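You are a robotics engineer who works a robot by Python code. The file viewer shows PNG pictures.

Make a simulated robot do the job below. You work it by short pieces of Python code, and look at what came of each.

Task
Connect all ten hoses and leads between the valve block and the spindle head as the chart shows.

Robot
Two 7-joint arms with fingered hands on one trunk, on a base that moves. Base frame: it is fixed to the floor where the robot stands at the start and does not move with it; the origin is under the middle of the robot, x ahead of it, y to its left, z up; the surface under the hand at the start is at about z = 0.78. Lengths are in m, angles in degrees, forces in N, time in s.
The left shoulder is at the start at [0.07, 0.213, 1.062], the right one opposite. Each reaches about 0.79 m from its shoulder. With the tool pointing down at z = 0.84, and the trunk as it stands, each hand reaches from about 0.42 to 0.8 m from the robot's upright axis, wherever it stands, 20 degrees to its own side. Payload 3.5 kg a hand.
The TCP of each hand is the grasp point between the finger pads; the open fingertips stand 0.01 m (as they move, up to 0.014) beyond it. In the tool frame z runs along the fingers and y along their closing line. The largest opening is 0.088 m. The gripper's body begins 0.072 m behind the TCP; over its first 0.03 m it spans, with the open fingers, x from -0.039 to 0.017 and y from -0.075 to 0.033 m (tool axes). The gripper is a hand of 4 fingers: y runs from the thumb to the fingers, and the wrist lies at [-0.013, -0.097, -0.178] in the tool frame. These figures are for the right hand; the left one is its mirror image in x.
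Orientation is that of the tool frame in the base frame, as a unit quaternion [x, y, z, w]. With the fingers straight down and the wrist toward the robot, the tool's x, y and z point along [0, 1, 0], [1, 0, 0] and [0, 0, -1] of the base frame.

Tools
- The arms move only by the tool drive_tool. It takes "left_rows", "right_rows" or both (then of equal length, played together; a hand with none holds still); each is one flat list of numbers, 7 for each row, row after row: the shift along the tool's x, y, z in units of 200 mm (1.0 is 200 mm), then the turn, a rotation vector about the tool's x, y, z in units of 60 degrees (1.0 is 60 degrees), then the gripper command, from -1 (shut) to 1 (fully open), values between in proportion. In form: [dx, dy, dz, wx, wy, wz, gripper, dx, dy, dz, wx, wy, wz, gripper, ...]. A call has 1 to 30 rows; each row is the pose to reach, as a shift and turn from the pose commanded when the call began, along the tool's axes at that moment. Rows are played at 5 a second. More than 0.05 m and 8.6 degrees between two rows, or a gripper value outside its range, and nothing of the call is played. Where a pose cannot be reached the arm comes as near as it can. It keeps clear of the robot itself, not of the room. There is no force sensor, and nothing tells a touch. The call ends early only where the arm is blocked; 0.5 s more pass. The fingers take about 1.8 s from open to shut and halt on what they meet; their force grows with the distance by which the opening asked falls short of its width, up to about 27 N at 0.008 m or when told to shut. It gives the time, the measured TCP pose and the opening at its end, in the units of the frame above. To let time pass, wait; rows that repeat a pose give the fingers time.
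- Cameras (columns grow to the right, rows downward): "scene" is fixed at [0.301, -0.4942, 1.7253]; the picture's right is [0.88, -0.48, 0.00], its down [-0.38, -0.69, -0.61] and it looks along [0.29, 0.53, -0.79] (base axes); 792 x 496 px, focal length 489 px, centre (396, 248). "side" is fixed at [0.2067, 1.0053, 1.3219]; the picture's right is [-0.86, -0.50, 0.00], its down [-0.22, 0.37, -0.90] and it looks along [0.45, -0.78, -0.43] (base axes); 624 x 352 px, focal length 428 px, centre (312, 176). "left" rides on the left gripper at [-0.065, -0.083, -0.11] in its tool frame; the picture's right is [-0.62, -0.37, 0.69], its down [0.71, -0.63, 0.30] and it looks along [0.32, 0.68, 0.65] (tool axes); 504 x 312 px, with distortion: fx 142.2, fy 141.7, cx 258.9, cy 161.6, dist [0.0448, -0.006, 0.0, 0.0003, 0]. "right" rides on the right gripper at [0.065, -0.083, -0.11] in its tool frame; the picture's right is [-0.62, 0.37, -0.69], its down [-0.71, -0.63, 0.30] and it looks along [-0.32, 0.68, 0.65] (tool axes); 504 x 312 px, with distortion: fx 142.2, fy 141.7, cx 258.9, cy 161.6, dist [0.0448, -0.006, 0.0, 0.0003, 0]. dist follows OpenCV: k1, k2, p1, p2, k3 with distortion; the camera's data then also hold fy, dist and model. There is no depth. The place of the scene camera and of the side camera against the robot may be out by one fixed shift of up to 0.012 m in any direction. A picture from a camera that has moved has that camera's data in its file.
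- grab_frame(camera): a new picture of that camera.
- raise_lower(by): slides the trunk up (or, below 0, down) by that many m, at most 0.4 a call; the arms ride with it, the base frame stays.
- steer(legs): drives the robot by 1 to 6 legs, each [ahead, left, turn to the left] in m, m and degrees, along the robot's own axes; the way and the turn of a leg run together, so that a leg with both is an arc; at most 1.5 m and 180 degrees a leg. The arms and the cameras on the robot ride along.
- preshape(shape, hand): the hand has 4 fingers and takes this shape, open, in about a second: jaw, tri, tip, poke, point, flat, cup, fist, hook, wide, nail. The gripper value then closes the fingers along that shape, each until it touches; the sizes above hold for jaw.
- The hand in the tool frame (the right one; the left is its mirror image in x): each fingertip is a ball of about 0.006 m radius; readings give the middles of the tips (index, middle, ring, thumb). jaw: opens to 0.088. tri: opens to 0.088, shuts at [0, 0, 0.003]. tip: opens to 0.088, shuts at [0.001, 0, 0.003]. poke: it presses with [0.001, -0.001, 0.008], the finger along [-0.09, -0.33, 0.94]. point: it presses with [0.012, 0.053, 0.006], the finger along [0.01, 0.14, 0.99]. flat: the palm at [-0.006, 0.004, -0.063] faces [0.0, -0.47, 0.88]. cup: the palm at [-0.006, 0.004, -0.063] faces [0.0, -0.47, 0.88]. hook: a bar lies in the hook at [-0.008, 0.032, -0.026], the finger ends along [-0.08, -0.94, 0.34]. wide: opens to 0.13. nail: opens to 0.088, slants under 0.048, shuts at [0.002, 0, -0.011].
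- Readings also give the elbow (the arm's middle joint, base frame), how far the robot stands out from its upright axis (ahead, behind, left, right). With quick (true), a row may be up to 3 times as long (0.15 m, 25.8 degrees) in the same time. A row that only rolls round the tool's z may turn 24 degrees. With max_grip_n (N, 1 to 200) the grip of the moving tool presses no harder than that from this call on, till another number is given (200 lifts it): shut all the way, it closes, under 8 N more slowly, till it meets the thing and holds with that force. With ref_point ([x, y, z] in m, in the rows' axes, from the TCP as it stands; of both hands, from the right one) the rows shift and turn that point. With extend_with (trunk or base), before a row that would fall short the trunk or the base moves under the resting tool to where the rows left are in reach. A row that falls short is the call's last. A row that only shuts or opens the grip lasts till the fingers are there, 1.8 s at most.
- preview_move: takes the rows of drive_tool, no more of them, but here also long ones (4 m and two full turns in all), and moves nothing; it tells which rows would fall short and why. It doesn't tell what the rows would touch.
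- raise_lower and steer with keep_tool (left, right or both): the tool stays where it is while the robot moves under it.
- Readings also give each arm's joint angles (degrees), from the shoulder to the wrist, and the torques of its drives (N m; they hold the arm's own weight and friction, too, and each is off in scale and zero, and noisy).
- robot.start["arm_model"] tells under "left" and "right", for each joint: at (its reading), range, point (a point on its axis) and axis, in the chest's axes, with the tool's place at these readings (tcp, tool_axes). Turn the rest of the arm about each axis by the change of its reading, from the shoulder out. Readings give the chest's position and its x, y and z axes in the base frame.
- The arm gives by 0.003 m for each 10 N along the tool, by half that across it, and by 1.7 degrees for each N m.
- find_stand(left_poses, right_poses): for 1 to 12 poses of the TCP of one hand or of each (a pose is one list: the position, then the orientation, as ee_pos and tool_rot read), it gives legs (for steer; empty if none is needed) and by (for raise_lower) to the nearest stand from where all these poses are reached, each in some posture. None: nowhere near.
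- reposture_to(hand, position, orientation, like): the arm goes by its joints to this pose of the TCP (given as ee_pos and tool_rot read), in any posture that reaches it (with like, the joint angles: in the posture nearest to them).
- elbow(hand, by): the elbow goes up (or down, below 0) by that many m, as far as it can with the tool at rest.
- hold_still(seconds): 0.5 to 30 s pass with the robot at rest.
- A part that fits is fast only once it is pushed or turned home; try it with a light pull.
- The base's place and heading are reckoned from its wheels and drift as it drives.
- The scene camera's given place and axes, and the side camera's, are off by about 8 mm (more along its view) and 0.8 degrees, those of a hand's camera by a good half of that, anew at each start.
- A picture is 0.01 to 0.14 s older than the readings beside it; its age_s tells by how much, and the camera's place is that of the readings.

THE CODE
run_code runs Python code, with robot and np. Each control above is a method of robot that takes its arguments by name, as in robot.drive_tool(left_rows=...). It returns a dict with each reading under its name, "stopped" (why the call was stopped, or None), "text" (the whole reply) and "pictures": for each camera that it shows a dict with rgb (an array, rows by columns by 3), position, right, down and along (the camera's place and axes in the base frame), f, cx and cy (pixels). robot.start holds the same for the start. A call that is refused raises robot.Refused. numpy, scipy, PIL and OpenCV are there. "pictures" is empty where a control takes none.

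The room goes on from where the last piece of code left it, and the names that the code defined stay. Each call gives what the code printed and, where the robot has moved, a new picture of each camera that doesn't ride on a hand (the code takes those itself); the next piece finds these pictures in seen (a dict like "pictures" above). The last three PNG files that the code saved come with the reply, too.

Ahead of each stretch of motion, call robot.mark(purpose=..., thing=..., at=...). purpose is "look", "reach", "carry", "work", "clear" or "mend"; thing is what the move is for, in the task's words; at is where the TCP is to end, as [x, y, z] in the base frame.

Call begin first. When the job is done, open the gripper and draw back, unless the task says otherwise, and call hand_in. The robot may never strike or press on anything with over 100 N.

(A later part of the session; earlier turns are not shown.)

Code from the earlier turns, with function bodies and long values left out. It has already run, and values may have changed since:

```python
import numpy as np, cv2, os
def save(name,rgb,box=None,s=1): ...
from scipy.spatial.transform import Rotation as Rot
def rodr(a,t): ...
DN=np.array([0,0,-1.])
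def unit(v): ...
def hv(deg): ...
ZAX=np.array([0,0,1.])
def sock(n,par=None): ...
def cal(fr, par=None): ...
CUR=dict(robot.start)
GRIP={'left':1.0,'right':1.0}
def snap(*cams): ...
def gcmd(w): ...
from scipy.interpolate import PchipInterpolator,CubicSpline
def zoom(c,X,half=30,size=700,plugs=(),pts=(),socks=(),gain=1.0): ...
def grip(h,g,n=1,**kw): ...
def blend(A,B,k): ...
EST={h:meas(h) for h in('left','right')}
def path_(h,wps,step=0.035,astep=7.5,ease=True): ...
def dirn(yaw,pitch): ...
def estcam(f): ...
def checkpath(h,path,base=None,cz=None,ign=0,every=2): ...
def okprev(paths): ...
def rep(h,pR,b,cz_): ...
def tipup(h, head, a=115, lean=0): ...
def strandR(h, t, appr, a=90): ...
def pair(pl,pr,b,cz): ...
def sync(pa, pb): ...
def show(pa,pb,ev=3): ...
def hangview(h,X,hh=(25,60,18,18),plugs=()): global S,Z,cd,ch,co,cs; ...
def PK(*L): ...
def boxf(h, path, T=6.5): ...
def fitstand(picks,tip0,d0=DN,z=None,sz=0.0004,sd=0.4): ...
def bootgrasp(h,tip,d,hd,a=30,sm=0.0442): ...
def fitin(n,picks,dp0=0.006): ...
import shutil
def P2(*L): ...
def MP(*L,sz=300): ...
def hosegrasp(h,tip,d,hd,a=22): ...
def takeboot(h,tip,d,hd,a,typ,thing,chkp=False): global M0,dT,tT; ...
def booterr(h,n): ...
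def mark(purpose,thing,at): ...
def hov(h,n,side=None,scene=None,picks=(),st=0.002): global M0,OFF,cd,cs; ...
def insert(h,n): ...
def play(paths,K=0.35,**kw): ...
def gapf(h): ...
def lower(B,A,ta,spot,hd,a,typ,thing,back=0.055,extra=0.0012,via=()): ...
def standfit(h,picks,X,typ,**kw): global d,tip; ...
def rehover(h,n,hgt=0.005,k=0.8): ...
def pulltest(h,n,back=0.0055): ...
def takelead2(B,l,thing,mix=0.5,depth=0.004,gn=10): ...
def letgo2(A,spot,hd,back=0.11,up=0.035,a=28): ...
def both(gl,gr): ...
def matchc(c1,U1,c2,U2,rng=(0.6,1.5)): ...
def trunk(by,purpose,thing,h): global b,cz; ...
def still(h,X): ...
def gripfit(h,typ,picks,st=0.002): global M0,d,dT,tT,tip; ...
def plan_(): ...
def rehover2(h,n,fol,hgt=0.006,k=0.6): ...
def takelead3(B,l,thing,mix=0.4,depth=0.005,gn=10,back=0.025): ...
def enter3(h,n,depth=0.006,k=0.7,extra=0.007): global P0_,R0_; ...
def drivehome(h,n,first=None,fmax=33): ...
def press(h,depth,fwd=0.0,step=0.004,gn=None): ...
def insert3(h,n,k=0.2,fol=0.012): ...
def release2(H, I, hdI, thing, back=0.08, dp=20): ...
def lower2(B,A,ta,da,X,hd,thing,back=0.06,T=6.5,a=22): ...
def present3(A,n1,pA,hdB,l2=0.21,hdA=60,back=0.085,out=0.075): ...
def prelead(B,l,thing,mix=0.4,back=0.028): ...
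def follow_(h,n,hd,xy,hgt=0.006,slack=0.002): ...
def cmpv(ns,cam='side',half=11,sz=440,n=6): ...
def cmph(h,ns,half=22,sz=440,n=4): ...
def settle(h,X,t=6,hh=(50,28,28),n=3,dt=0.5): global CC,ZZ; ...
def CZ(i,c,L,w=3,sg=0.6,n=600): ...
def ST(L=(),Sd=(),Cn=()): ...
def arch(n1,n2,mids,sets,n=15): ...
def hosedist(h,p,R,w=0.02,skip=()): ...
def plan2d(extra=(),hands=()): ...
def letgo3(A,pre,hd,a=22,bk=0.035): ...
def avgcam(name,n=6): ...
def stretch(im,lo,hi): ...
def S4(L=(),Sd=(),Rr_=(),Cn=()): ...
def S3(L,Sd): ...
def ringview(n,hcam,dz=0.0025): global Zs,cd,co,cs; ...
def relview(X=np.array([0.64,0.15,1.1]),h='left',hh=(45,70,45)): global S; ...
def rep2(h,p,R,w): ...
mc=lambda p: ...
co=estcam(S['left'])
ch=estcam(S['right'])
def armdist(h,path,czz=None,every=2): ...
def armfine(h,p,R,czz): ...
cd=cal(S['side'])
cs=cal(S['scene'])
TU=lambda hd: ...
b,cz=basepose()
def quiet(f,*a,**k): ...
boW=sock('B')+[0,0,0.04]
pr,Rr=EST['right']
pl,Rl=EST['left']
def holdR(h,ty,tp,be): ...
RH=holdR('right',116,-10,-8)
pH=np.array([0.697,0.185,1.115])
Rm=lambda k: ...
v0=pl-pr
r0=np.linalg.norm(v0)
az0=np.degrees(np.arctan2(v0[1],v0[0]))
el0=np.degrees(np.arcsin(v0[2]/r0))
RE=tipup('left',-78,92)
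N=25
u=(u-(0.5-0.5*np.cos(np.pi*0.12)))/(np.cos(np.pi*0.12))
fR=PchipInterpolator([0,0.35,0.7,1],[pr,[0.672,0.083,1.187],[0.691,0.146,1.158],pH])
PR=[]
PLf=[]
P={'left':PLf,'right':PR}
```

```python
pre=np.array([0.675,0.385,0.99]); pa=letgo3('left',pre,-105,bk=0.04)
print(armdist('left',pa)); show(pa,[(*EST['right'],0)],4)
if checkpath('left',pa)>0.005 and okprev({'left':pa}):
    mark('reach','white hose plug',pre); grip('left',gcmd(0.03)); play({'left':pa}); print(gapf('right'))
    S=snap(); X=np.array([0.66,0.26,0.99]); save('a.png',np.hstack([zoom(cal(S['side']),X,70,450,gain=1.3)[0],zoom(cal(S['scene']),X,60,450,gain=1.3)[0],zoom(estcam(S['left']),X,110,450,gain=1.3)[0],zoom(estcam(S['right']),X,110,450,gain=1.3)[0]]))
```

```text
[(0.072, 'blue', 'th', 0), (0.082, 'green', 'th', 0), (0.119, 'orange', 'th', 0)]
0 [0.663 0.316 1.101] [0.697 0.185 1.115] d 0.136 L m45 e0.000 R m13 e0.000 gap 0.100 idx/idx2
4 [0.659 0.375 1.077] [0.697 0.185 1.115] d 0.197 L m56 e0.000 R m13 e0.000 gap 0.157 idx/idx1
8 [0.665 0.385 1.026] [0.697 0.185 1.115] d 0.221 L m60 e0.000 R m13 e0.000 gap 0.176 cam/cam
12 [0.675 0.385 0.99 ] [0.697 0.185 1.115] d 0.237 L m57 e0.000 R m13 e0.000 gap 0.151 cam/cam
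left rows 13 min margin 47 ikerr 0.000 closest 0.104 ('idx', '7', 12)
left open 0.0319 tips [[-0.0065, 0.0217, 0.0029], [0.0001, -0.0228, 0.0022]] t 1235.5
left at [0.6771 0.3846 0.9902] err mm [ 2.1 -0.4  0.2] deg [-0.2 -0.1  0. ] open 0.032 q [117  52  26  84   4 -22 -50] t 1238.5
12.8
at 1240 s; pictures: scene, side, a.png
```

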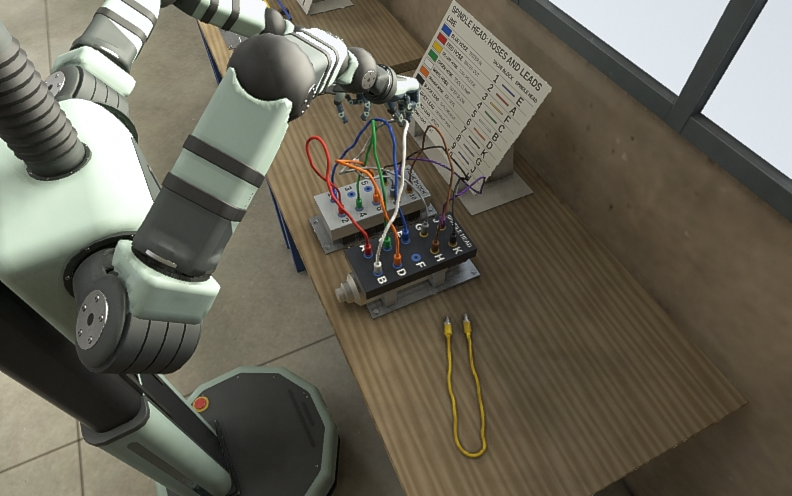

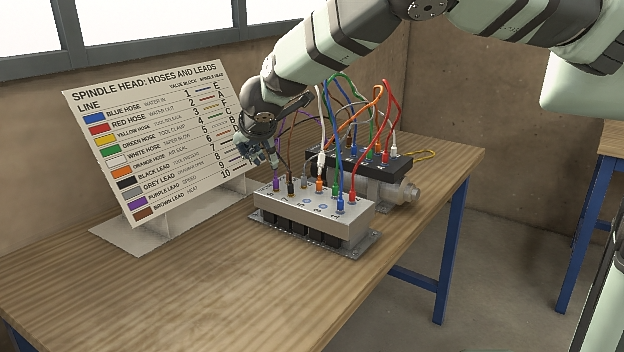

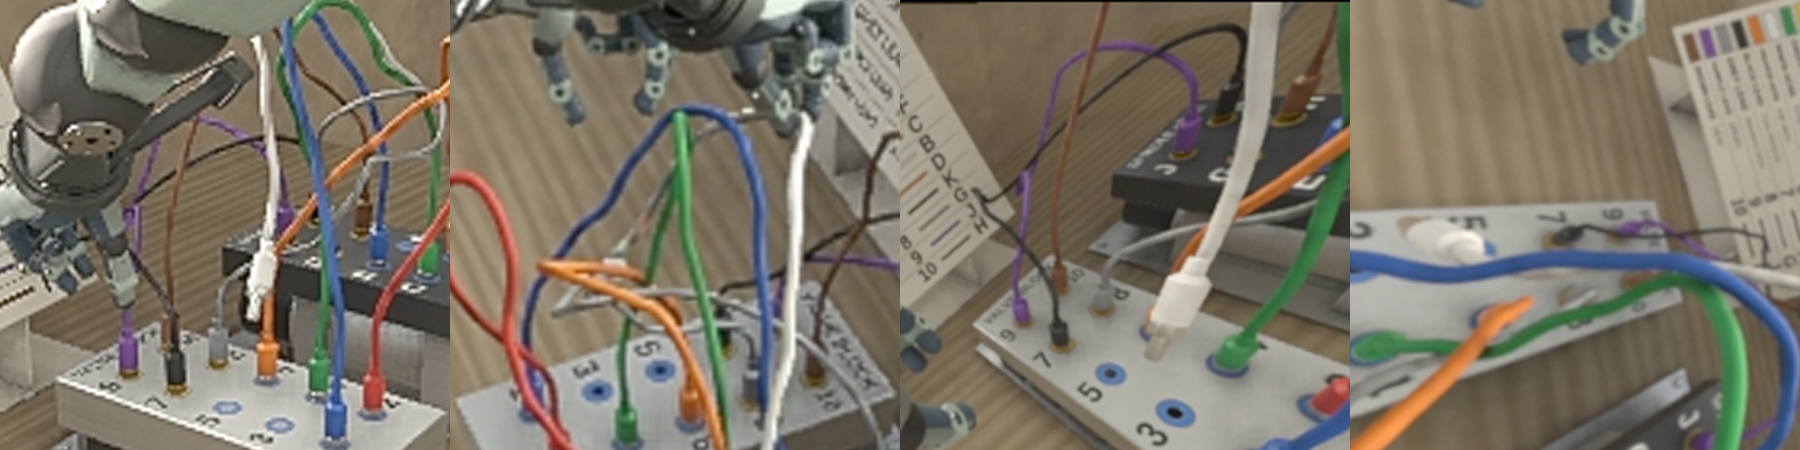

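```python
X=np.array([0.62,0.28,0.965]); settle('left',X,t=1.0,hh=(45,25,25),n=4,dt=0.5); shutil.copy('a.png','b.png'); hangview('left',X,hh=(40,30,20,20))
```

```text
loc left ['3', '5'] shift mm [ 1.3  0.1 -0.1] deg [ 0.01 -0.04  0.01] rms px 0.06
at 1245 s; pictures: scene, side, b.png, a.png
```

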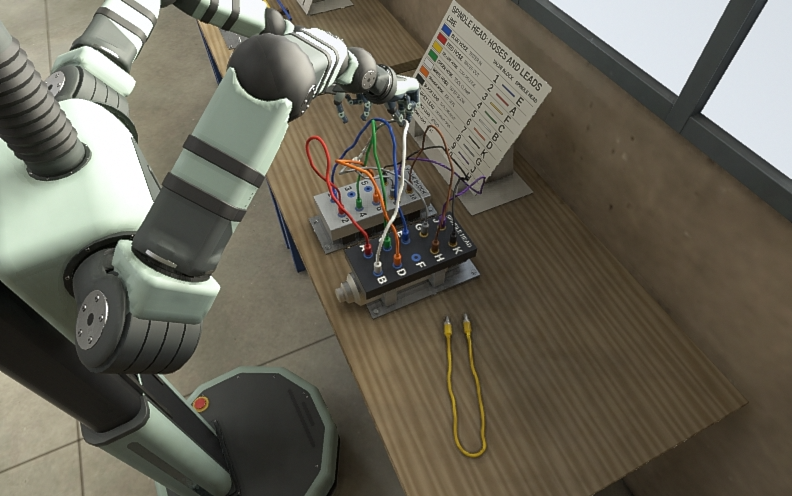

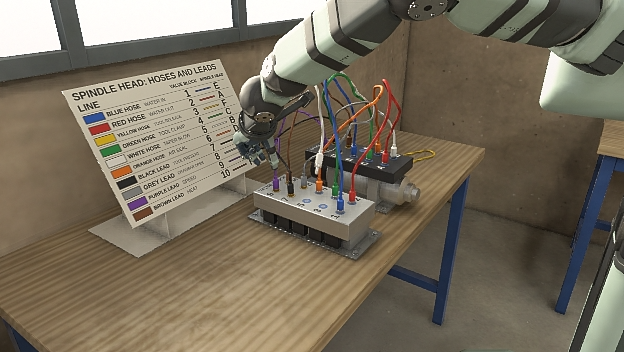

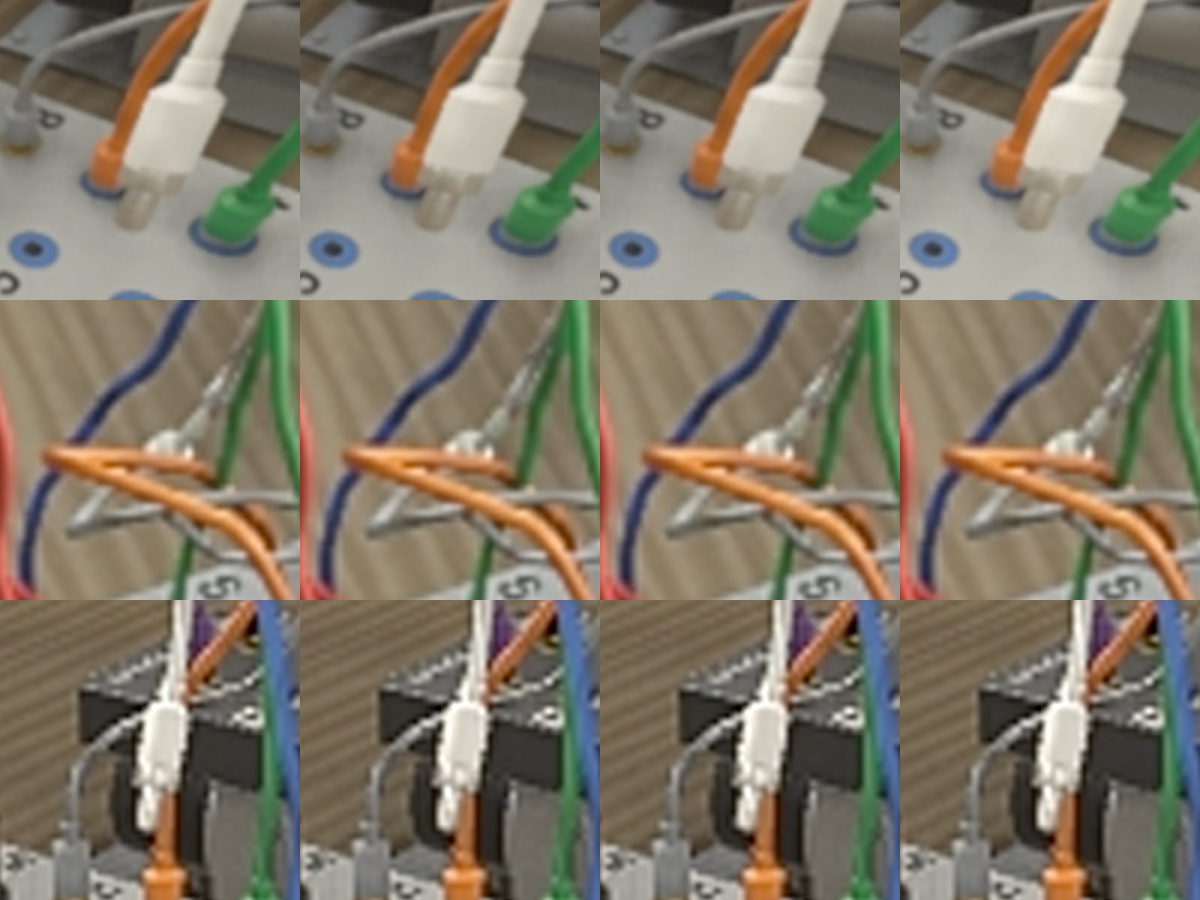

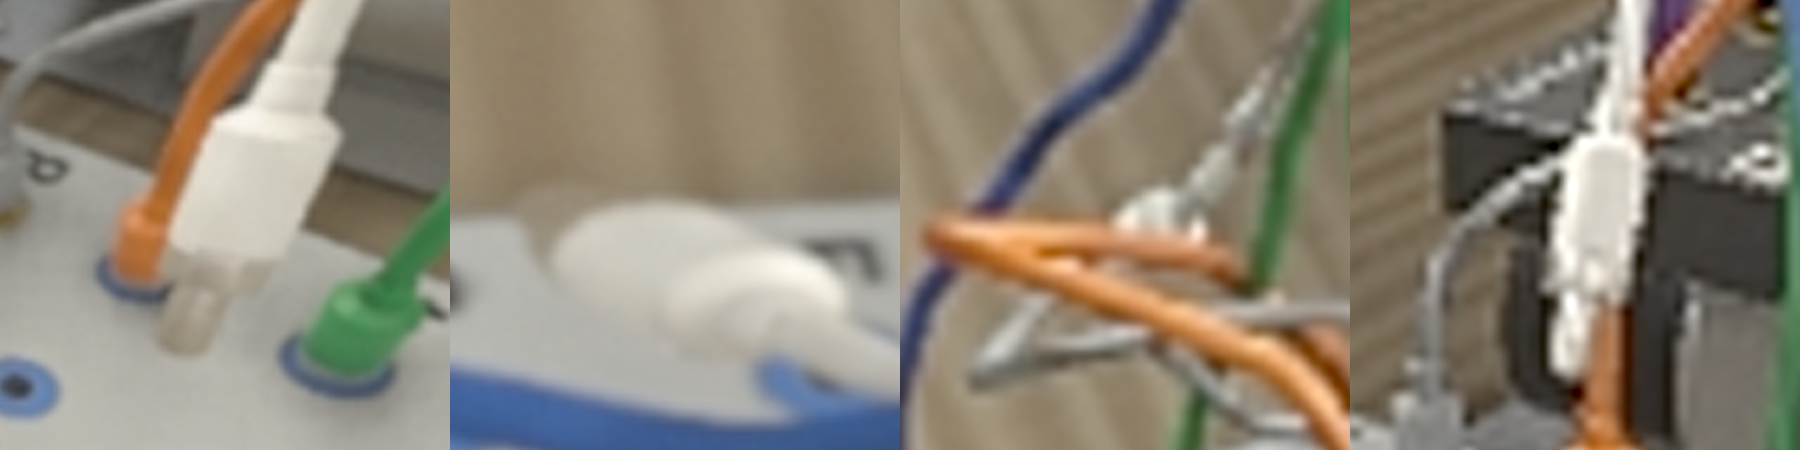

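```python
picks=PK((0,0.0,182,340,0.6),(0,0.022,232,235,0.7),(0,0.043,281,122,0.6),(0,0.053,302,68,0.6),(1,0.043,755,305,1.5),(1,0.022,650,258,2.0),(2,0.043,1165,210,0.9),(3,0.043,1608,150,0.6),(3,0.022,1590,265,0.6),(3,0.0,1567,368,0.6))
tip,d=fitstand(picks,np.array([0.615,0.29,0.945]),d0=unit(np.array([0,0.4,-0.9])))
save('a.png',np.hstack([zoom(c,X,k,450,gain=1.4,plugs=[(tip,d,'hose')])[0] for c,k in zip((ch,co,cs,cd),(40,30,20,20))]))
print(np.linalg.norm(tip-0.053*d-EST['right'][0]))
for hd in (-95,-108):
    pR=bootgrasp('left',tip,d,hd,22,0.0492); print(hd,pR[1][:,2].round(2),pair(pR,EST['right'],b,cz)[0],hosedist('left',*pR,0.02)[:3])
```

```text
res [ 0.   0.6  0.2 -0.9  1.  -0.6  1.   1.3 -1.   1.  -1.1  1.7  0.1 -0.1  0.4 -0.1 -0.1  0.1 -0.9  1.   0.9] sd mm [0.5 1.  0.8] deg [1.2 1.6] tip [0.6175 0.288  0.9394] d [-0.115  0.477 -0.871] lean 29
0.16789248673750568
-95 [-0.17  0.11 -0.98] L m36 e0.000 R m13 e0.000 gap -0.007 wrist/cam [(-0.001, 'blue', 'th2'), (0.004, 'red', 'cam'), (0.019, 'green', 'palm1')]
-108 [-0.25  0.13 -0.96] L m42 e0.000 R m13 e0.000 gap 0.009 wrist/cam [(0.005, 'blue', 'palm1'), (0.011, 'red', 'cam'), (0.017, 'green', 'palm1')]
at 1245 s; pictures: a.png
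```

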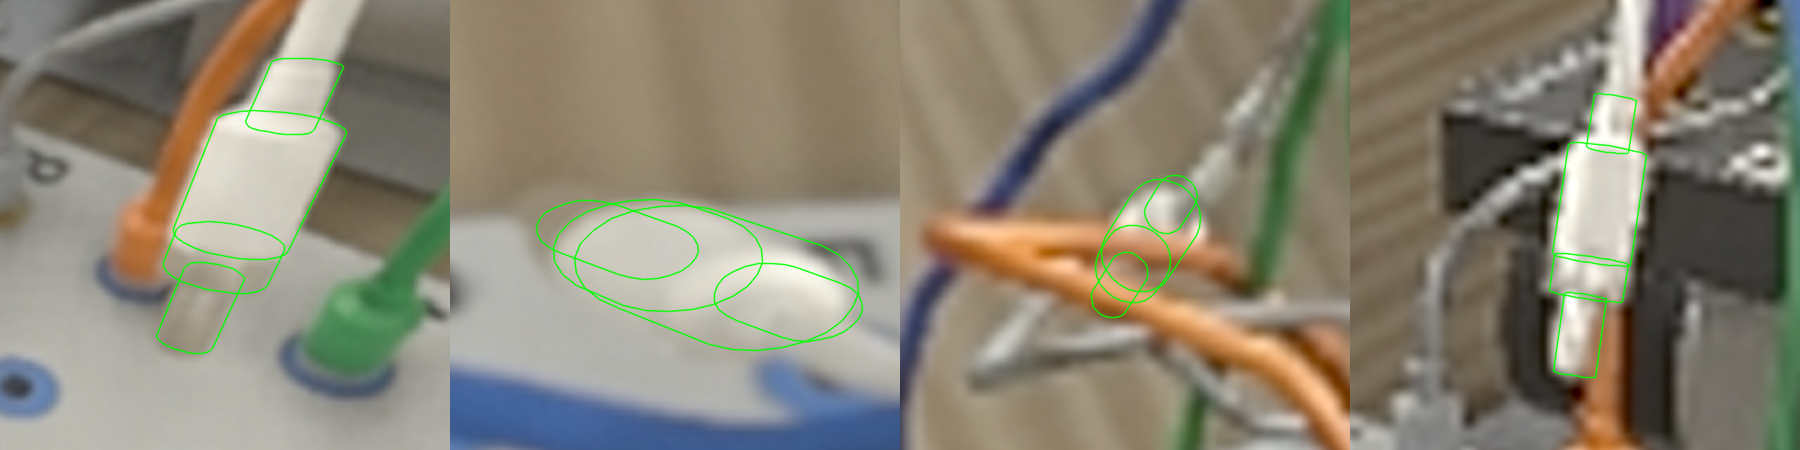

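```python
pr,Rr=EST['right']; tip0,d0=tip.copy(),d.copy()
for (ty,tp,be) in ((116,-10,-8),(110,-10,-8),(110,-10,-25),(110,-20,-25),(110,0,-8)):
    RH=holdR('right',ty,tp,be); Q=rodr(ZAX,np.radians(ty-116)); pH=np.array([0.705,0.20,1.085]); t2=pH+Q@(tip0-pr); d2=Q@d0
    print((ty,tp,be),t2.round(3),hosedist('right',pH,RH,0.005)[:2])
    for hd in (-105,-120):
        print('   ',hd,[(a,pair(bootgrasp('left',t2,d2,hd,a,0.0492),(pH,RH),b,cz)[0][-22:],hosedist('left',*bootgrasp('left',t2,d2,hd,a,0.0492),0.02)[0][:2]) for a in (22,28)])
```

```text
(116, -10, -8) [0.625 0.303 0.909] [(-0.002, 'blue', 'th3'), (0.014, 'green', 'th3')]
    -105 [(22, '00 gap 0.005 wrist/cam', (0.013, 'blue')), (28, '00 gap 0.023 wrist/cam', (0.019, 'blue'))]
    -120 [(22, '0.000 gap 0.026 j5/cam', (0.02, 'orange')), (28, '.000 gap 0.028 cam/cam', (0.021, 'orange'))]
(110, -10, -8) [0.637 0.311 0.909] [(-0.001, 'blue', 'th3'), (0.012, 'green', 'th3')]
    -105 [(22, '0 gap -0.003 wrist/cam', (0.021, 'blue')), (28, '00 gap 0.015 wrist/cam', (0.027, 'blue'))]
    -120 [(22, '0.000 gap 0.018 j5/cam', (0.03, 'orange')), (28, '.000 gap 0.030 cam/cam', (0.032, 'orange'))]
(110, -10, -25) [0.637 0.311 0.909] [(-0.015, 'blue', 'th3'), (-0.0, 'green', 'th3')]
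    -105 [(22, '.000 gap 0.012 cam/cam', (0.021, 'blue')), (28, '.000 gap 0.005 cam/cam', (0.027, 'blue'))]
    -120 [(22, '.000 gap 0.005 cam/cam', (0.03, 'orange')), (28, '.000 gap 0.007 cam/cam', (0.032, 'orange'))]
(110, -20, -25) [0.637 0.311 0.909] [(-0.015, 'blue', 'th3'), (-0.005, 'green', 'th3')]
    -105 [(22, '000 gap -0.000 cam/cam', (0.021, 'blue')), (28, '000 gap -0.009 cam/cam', (0.027, 'blue'))]
    -120 [(22, '000 gap -0.009 cam/cam', (0.03, 'orange')), (28, '000 gap -0.005 cam/cam', (0.032, 'orange'))]
(110, 0, -8) [0.637 0.311 0.909] [(0.0, 'blue', 'th3'), (0.017, 'green', 'th3')]
    -105 [(22, '00 gap 0.017 wrist/cam', (0.021, 'blue')), (28, '00 gap 0.034 wrist/cam', (0.027, 'blue'))]
    -120 [(22, '0.000 gap 0.026 j5/cam', (0.03, 'orange')), (28, '0.000 gap 0.042 j5/cam', (0.032, 'orange'))]
at 1245 s; pictures: none, as the robot has not moved
```

```python
RH=holdR('right',119,-8,-6); Q=rodr(ZAX,np.radians(3)); pH=np.array([0.713,0.196,1.085]); t2=pH+Q@(tip0-pr); d2=Q@d0; print(t2,hosedist('right',pH,RH,0.005)[:3])
pg,Rg=bootgrasp('left',t2,d2,-117,26,0.0492); print(pair((pg,Rg),(pH,RH),b,cz)[0],hosedist('left',pg,Rg,0.02)[:3],rep2('left',pg,Rg,0.02))
pre=pg-0.045*hv(-110)+[0,0,0.004]
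P={'right':boxf('right',path_('right',[(pH,RH,None)],step=0.008,astep=3)),'left':path_('left',[(pre,Rg,gcmd(0.026))],step=0.015,astep=4)}
P['left'],P['right']=sync(P['left'],P['right']); show(P['left'],P['right'],4); print(armdist('left',P['left']))
if checkpath('left',P['left'])>0.005 and okprev(P):
    mark('reach','white hose plug',pre); play(P); X=t2-0.025*d2; settle('left',X,t=1.0,hh=(40,25,22),n=4,dt=0.5); shutil.copy('a.png','b.png'); hangview('left',X,hh=(28,30,20,18))
```

```text
[0.6282 0.2945 0.9092] [(0.006, 'blue', 'th3'), (0.022, 'brown', 'mid'), (0.026, 'green', 'th3')]
L m51 e0.000 R m11 e0.000 gap 0.035 j5/cam [(0.019, 'orange', 'idx1'), (0.024, 'blue', 'th3'), (0.024, 'grey', 'idx1')] [(0.047, 'idx', '6'), (0.051, 'idx1', '6'), (0.053, 'mid', '7')]
0 [0.675 0.382 0.989] [0.697 0.185 1.115] d 0.235 L m57 e0.000 R m13 e0.000 gap 0.147 cam/cam
4 [0.667 0.358 0.98 ] [0.702 0.188 1.106] d 0.215 L m56 e0.000 R m13 e0.000 gap 0.114 cam/cam
8 [0.658 0.332 0.969] [0.71  0.194 1.09 ] d 0.190 L m55 e0.000 R m12 e0.000 gap 0.074 cam/cam
12 [0.652 0.312 0.962] [0.713 0.196 1.085] d 0.180 L m52 e0.000 R m11 e0.000 gap 0.052 cam/cam
[(0.04, 'blue', 'cam', 12), (0.058, 'green', 'cam', 12), (0.062, 'orange', 'idx1', 12)]
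left rows 13 min margin 50 ikerr 0.000 closest 0.024 ('idx1', '7', 12)
right at [0.7142 0.1961 1.0851] err mm [1.2 0.1 0.1] deg [-0.4 -0.2  0. ] open 0.0 q [123 -19  42  68  31  -6 -22] t 1247.9
left at [0.652  0.3114 0.9616] err mm [-0.  -0.5 -0. ] deg [-0.1 -0.2  0. ] open 0.0274 q [118  26  23  85  20 -23 -49] t 1247.9
loc left ['3'] shift mm [ 0.2 -0.7  0. ] deg [-0.02 -0.01 -0.  ] rms px 0.03
at 1251 s; pictures: scene, side, b.png, a.png
```

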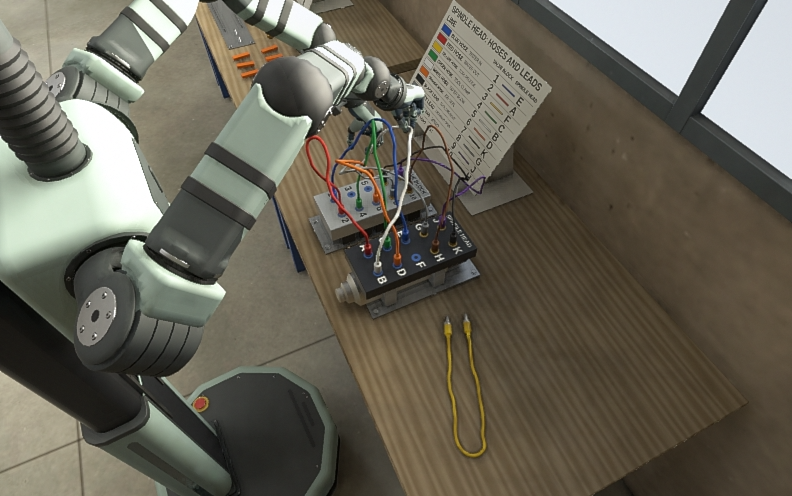

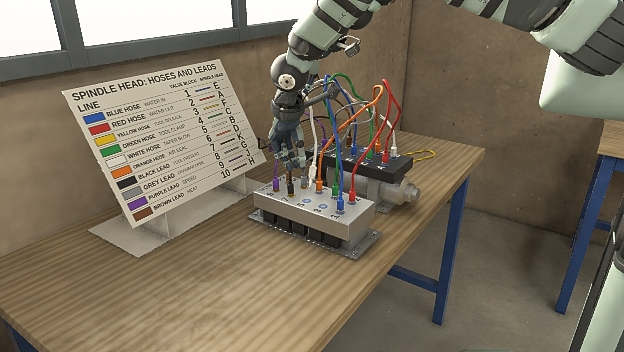

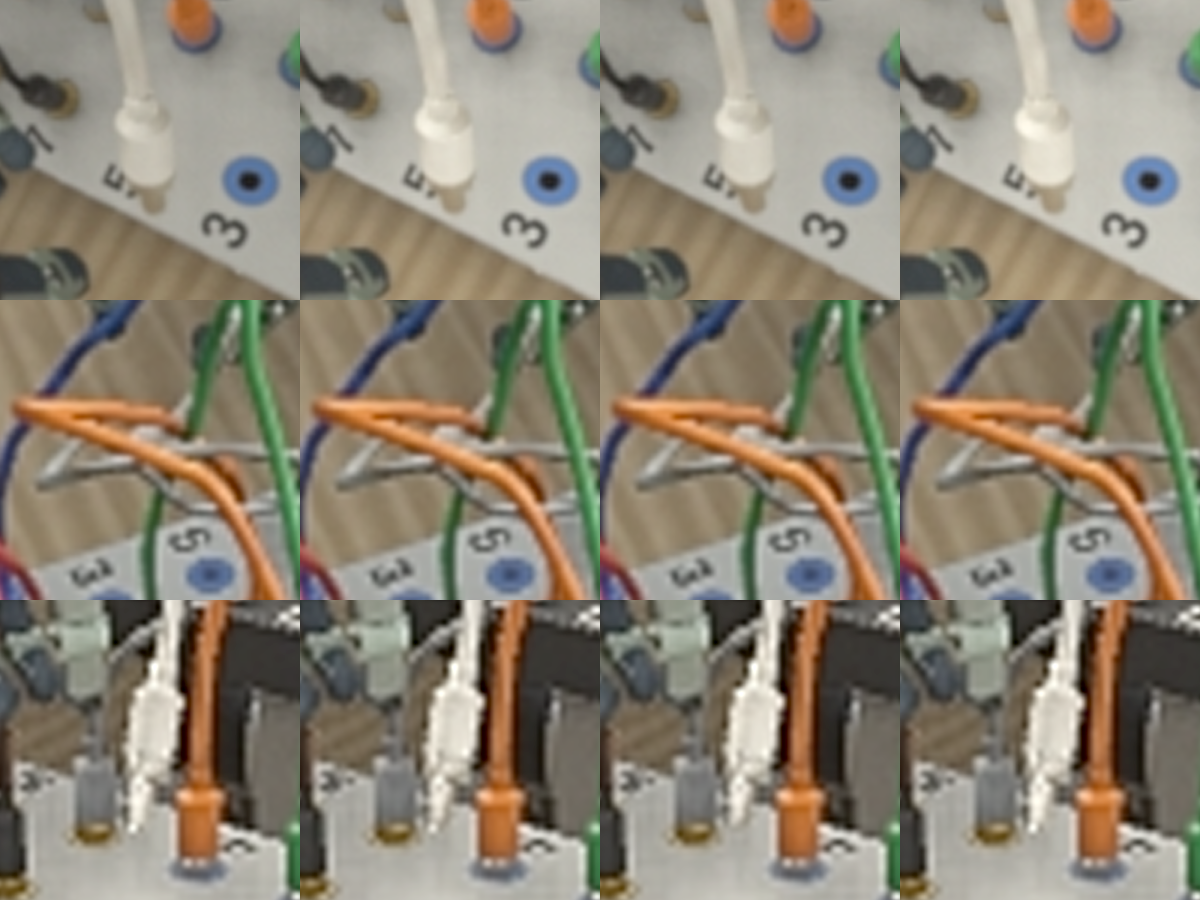

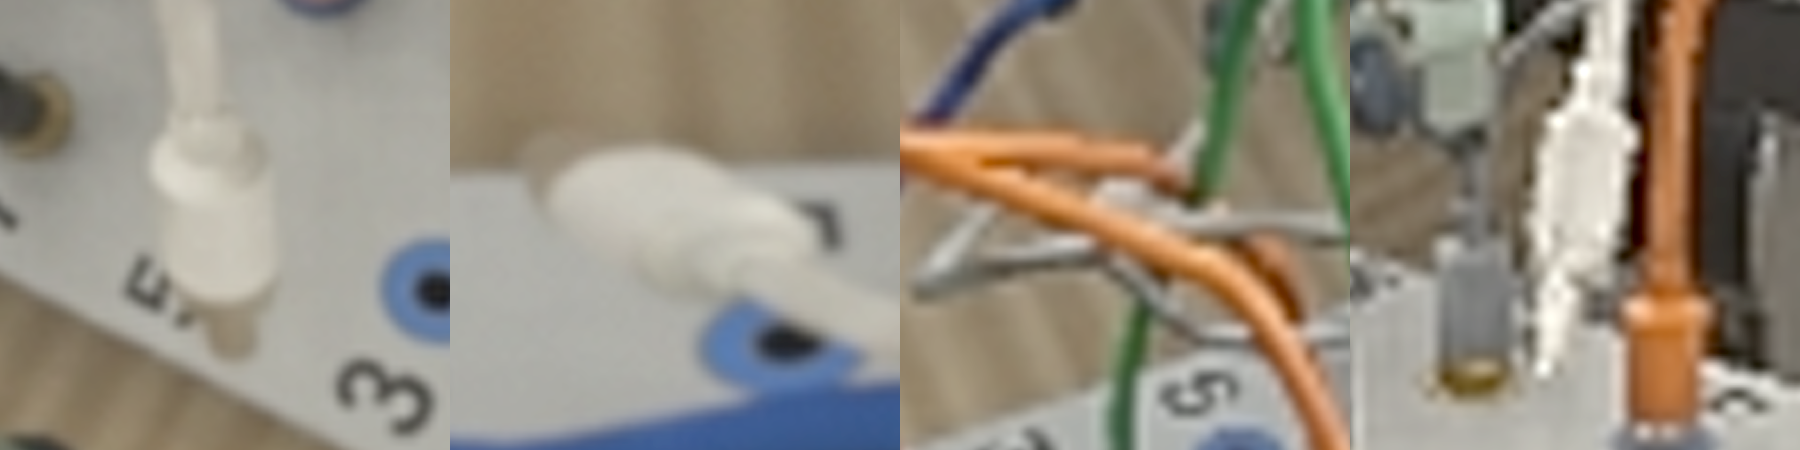

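```python
picks=PK((0,0.0,230,333,0.6),(0,0.022,218,248,0.6),(0,0.043,208,163,0.6),(0,0.053,203,118,0.7),(1,0.043,727,243,1.5),(1,0.022,632,202,1.5),(3,0.043,1591,135,0.6),(3,0.022,1571,252,0.6),(3,0.0,1545,368,0.7))
tip,d=fitstand(picks,t2,d0=d2)
save('a.png',np.hstack([zoom(c,X,k,450,gain=1.4,plugs=[(tip,d,'hose')])[0] for c,k in zip((ch,co,cs,cd),(28,30,20,18))]))
pR=bootgrasp('left',tip,d,-117,24,0.0492); print(pR[1][:,2].round(2),pair(pR,EST['right'],b,cz)[0],hosedist('left',*pR,0.02)[:3],pR[0]-EST['left'][0])
```

```text
res [ 0.   0.3 -0.   0.7  1.5  0.5  0.6  0.2 -0.2  0.6  0.4  2.8  0.7  0.2 -0.9  0.  -0.5  0.4  0.7] sd mm [0.6 0.6 0.9] deg [1.  1.1] tip [0.6291 0.2976 0.9104] d [-0.1    0.511 -0.853] lean 31
[-0.31  0.16 -0.94] L m49 e0.000 R m11 e0.000 gap 0.022 j5/cam [(0.017, 'orange', 'idx1'), (0.018, 'blue', 'palm2'), (0.024, 'grey', 'idx1')] [-0.0168 -0.0413 -0.0039]
at 1251 s; pictures: a.png
```

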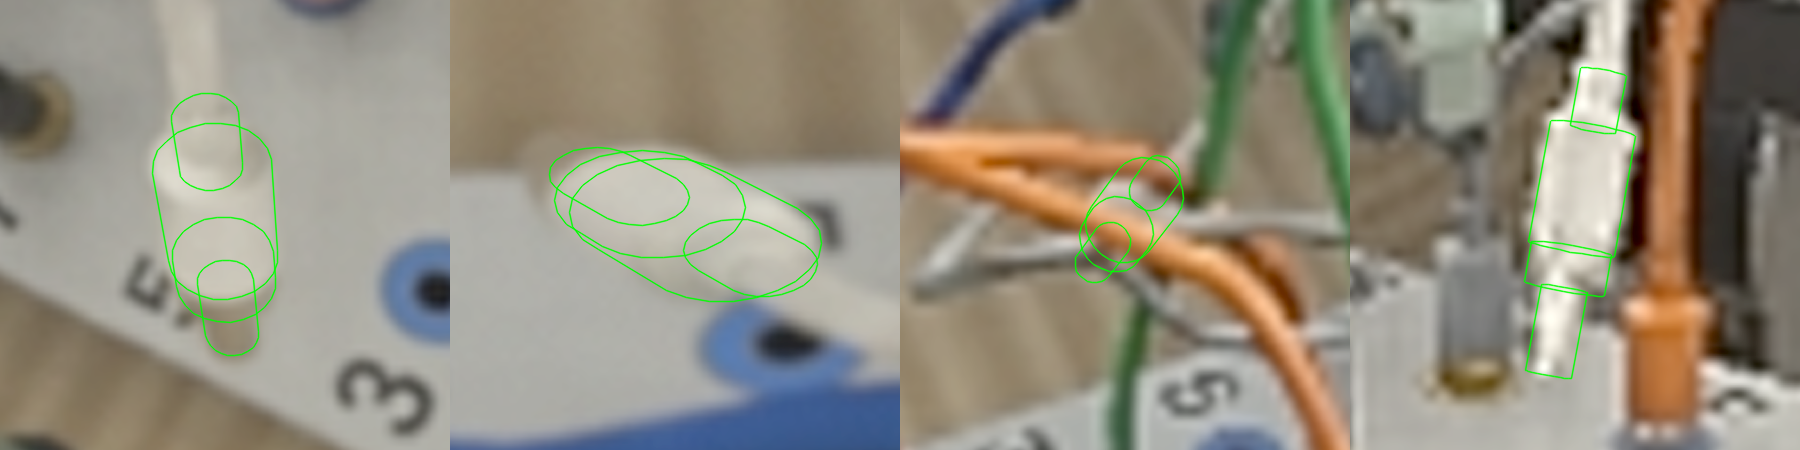

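```python
import inspect
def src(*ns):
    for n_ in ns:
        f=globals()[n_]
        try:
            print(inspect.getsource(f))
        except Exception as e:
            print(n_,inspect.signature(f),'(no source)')
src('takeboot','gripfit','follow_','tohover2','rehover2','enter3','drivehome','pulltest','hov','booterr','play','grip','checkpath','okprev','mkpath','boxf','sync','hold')
```

```text
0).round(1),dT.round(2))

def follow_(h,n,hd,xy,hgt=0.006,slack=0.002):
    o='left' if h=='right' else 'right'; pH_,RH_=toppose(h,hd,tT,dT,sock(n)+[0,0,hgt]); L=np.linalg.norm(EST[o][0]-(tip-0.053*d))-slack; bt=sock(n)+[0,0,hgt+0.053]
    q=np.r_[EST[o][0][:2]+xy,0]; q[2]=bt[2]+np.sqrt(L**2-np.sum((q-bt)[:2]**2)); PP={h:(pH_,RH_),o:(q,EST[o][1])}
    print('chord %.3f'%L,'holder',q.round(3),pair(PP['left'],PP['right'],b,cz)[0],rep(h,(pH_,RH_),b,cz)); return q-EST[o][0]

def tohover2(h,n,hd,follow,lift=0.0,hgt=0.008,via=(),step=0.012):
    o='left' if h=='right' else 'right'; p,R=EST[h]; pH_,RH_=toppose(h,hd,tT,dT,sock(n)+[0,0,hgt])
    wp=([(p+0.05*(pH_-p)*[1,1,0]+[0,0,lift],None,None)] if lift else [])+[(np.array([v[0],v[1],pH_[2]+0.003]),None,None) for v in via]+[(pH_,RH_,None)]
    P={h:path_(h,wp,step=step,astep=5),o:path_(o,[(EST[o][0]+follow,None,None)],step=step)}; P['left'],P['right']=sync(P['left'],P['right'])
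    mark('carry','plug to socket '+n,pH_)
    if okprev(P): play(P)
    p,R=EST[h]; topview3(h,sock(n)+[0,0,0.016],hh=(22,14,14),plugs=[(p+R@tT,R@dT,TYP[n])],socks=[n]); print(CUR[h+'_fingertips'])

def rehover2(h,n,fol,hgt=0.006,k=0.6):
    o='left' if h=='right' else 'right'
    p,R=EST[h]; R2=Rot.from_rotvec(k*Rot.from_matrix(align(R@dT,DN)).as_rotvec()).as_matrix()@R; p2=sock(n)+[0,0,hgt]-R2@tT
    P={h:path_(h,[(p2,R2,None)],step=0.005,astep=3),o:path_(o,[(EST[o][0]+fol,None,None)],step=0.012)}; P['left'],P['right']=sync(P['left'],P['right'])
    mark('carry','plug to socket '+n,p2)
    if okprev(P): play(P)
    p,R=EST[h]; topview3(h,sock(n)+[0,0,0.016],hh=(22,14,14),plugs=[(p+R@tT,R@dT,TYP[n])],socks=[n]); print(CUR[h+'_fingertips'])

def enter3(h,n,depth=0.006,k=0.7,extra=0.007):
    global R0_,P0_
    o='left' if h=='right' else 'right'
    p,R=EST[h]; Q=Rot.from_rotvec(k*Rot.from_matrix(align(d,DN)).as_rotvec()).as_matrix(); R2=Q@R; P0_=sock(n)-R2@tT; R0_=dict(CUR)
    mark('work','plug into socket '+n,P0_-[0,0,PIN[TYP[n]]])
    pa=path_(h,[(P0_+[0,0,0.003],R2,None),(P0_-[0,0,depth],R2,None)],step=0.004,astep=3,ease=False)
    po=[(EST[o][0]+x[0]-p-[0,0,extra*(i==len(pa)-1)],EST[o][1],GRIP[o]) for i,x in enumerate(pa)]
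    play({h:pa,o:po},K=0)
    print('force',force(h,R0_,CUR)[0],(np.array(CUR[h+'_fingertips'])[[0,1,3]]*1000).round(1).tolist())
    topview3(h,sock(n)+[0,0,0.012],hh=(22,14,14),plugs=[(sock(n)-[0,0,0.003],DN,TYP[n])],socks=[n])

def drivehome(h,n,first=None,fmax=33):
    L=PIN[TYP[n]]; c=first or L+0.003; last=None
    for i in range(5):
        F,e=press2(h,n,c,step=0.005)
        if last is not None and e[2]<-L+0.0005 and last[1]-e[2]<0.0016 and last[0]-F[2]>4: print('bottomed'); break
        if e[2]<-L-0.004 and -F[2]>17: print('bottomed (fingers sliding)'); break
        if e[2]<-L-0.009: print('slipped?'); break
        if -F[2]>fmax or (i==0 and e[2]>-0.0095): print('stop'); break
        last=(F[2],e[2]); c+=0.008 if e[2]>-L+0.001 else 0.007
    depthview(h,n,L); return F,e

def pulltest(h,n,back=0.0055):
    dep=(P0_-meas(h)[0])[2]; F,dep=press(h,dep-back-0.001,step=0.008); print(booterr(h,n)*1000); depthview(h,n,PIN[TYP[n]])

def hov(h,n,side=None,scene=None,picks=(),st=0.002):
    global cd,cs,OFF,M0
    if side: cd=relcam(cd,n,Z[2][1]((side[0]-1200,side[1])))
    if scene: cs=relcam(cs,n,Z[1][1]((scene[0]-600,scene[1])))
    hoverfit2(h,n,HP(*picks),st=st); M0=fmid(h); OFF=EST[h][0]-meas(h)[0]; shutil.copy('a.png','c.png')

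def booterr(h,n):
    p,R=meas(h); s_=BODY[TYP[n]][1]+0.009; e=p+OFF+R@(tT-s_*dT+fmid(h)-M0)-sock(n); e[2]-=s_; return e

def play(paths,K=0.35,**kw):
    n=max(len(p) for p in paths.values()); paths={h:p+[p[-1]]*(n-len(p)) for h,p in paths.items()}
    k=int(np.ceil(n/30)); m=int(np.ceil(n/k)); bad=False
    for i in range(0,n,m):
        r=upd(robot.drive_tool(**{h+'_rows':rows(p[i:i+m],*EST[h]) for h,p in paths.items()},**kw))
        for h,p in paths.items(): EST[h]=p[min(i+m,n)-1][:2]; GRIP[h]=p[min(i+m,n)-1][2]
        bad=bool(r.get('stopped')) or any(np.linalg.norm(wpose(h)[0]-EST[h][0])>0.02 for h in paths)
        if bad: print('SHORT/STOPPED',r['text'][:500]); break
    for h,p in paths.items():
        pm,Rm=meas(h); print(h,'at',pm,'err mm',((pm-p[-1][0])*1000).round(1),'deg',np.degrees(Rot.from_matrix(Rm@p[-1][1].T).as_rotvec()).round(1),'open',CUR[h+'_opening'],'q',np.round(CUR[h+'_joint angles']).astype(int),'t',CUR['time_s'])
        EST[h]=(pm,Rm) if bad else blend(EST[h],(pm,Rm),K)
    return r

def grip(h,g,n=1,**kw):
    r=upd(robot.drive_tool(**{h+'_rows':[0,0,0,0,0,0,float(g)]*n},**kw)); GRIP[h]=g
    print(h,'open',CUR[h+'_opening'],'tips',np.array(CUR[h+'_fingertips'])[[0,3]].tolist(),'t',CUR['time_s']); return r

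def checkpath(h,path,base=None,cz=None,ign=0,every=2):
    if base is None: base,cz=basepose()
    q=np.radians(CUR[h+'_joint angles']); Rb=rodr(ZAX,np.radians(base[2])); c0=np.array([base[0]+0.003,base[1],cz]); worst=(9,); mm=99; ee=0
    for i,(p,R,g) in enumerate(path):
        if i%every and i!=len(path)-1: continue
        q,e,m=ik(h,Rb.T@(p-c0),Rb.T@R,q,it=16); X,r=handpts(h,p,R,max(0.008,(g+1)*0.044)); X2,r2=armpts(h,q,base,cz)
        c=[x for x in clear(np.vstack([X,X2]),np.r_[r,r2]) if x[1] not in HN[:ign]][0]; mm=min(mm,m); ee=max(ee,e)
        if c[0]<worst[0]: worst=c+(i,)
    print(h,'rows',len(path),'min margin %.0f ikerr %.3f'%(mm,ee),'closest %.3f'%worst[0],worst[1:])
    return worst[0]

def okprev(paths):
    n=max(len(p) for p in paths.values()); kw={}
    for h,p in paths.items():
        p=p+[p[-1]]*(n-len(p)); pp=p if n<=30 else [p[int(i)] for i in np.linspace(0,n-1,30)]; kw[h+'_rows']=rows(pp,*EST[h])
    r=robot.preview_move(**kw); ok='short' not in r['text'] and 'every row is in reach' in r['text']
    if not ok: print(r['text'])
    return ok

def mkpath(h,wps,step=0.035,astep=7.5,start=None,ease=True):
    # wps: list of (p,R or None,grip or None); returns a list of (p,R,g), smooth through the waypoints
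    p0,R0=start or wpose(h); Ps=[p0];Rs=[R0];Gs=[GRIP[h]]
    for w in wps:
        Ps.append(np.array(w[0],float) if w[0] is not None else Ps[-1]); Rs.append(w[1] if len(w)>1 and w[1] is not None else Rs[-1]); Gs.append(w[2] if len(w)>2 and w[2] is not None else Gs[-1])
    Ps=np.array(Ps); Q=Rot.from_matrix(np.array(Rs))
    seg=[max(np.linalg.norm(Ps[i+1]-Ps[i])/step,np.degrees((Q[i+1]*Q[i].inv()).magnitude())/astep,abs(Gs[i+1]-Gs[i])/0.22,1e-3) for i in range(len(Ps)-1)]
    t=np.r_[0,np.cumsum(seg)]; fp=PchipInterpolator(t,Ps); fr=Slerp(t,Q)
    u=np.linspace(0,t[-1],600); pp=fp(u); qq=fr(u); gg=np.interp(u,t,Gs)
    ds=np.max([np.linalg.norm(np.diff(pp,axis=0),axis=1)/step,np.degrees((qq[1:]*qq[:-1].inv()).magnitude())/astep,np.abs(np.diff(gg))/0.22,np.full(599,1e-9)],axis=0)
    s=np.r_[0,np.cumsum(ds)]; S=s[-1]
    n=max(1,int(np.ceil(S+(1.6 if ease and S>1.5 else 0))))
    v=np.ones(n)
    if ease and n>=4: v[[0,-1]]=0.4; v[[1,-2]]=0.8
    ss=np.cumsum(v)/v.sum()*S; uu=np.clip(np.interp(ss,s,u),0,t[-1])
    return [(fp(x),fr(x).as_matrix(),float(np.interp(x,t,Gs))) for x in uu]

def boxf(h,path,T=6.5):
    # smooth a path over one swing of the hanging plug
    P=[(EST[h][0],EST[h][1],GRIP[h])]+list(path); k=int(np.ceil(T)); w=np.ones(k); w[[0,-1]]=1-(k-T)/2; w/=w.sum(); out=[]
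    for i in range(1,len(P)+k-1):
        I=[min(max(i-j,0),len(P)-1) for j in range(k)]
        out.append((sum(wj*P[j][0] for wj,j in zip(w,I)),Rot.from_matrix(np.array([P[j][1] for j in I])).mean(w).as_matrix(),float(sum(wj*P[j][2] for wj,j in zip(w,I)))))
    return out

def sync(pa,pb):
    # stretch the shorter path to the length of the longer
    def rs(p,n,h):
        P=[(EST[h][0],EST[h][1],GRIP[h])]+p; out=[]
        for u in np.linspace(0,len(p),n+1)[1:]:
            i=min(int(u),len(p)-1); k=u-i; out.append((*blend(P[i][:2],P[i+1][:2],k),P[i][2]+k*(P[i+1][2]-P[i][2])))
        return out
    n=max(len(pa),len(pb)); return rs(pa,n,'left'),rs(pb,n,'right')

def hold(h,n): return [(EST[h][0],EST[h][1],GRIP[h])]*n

at 1251 s; pictures: none, as the robot has not moved
```

```python
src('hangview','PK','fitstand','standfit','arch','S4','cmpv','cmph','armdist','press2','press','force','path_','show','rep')
from PIL import Image
Image.fromarray(seen['scene']['rgb']).resize((1584,992),Image.LANCZOS).save('s1.png'); Image.fromarray(seen['side']['rgb']).resize((1560,880),Image.LANCZOS).save('s2.png')
print(tip,d,EST,GRIP,b,cz)
```

```text
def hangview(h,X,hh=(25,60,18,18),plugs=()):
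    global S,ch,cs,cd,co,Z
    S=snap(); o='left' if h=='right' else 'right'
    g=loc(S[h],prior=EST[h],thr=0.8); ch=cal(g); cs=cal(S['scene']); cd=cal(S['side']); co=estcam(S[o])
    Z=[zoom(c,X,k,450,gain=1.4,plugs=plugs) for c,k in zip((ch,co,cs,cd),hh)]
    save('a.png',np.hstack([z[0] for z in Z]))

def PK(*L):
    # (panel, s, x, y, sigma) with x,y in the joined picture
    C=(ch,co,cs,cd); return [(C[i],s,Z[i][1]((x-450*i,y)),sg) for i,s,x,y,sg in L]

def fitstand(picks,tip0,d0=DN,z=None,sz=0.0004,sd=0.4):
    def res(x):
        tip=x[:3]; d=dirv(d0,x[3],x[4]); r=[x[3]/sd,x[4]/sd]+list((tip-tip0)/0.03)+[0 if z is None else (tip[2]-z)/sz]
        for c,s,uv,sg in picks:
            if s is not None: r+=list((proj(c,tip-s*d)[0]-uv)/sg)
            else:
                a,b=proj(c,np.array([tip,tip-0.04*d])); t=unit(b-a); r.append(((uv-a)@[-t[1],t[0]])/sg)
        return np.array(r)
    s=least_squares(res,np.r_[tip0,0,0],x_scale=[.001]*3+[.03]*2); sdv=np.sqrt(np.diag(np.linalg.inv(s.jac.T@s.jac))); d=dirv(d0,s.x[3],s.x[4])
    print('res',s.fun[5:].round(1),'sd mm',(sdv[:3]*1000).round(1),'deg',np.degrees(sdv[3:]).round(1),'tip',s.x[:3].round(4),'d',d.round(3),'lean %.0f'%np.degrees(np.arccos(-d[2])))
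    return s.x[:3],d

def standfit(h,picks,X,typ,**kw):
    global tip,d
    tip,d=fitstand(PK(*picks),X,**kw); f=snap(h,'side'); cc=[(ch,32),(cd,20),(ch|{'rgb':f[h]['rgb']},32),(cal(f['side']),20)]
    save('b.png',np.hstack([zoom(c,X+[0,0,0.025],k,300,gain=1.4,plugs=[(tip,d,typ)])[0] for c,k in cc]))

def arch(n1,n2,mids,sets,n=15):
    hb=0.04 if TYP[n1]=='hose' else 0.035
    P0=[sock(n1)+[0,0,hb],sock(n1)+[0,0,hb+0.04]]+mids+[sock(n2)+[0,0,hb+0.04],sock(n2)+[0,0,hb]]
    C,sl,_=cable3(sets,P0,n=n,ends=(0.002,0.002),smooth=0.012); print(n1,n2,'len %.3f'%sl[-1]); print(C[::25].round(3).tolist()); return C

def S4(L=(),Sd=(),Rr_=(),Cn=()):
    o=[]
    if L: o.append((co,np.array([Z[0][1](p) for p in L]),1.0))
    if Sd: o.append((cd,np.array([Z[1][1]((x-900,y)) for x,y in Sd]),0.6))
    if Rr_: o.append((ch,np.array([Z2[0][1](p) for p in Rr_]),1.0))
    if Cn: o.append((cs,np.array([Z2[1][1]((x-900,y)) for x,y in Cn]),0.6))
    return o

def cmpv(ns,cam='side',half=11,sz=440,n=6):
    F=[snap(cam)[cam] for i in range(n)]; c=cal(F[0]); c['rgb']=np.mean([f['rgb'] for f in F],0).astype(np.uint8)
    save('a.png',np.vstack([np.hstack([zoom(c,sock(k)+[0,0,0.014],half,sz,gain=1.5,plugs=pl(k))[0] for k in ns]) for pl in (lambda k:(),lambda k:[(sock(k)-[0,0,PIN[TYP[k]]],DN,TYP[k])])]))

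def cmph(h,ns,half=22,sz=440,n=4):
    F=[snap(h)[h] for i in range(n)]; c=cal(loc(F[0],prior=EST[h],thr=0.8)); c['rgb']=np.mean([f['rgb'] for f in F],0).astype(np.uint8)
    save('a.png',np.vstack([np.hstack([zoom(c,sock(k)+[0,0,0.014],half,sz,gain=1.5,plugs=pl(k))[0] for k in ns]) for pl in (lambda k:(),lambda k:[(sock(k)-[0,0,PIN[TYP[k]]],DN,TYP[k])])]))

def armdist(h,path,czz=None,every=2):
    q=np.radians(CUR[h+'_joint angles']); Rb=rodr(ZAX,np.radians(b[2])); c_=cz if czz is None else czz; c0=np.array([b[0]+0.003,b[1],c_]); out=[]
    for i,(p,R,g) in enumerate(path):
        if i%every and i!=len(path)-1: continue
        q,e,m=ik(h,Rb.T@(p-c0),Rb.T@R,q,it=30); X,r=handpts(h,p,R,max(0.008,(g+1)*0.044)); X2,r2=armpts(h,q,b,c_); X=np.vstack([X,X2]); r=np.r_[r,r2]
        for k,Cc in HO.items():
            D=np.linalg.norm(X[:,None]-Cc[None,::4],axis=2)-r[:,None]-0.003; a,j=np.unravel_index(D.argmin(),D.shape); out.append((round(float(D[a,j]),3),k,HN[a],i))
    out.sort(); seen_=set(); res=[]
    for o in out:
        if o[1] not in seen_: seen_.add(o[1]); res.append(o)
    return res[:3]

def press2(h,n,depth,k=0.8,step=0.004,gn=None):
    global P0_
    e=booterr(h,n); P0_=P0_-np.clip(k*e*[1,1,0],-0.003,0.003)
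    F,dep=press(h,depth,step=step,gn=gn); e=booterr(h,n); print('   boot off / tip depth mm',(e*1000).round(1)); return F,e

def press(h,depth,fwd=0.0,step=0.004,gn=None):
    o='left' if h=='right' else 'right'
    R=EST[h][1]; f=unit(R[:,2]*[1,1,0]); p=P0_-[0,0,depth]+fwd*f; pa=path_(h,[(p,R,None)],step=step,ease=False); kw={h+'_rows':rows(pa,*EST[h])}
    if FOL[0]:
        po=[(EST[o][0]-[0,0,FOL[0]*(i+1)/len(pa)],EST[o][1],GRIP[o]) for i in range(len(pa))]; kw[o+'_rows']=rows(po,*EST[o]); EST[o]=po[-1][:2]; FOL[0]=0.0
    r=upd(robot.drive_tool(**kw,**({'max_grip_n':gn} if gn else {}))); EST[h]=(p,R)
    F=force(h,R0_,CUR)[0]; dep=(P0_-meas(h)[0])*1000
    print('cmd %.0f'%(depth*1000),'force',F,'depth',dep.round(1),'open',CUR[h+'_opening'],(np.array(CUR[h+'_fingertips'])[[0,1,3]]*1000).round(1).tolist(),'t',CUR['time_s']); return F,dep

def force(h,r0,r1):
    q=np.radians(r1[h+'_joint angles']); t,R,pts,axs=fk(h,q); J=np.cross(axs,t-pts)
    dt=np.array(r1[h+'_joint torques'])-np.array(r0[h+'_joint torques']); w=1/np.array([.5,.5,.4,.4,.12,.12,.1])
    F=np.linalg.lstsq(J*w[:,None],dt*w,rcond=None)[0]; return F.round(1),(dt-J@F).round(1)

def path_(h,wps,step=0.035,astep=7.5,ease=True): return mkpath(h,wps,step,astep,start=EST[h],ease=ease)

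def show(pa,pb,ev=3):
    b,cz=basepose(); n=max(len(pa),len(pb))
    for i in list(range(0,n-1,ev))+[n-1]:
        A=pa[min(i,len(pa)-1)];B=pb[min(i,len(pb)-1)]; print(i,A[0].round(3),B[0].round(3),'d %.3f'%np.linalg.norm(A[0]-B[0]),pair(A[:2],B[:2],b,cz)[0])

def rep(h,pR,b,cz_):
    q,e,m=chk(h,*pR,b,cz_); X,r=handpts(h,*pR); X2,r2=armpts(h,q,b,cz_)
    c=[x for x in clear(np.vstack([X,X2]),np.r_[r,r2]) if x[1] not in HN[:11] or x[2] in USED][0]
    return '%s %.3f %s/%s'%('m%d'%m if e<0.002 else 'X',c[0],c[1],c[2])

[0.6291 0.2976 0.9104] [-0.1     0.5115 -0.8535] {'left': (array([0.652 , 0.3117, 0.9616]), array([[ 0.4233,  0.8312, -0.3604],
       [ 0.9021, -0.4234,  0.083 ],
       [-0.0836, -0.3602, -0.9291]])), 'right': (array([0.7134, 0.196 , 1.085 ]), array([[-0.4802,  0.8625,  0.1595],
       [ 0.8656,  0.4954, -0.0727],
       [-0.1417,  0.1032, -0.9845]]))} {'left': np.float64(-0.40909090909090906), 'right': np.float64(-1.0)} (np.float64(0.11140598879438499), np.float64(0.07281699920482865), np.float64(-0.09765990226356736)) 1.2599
at 1251 s; pictures: s1.png, s2.png
```

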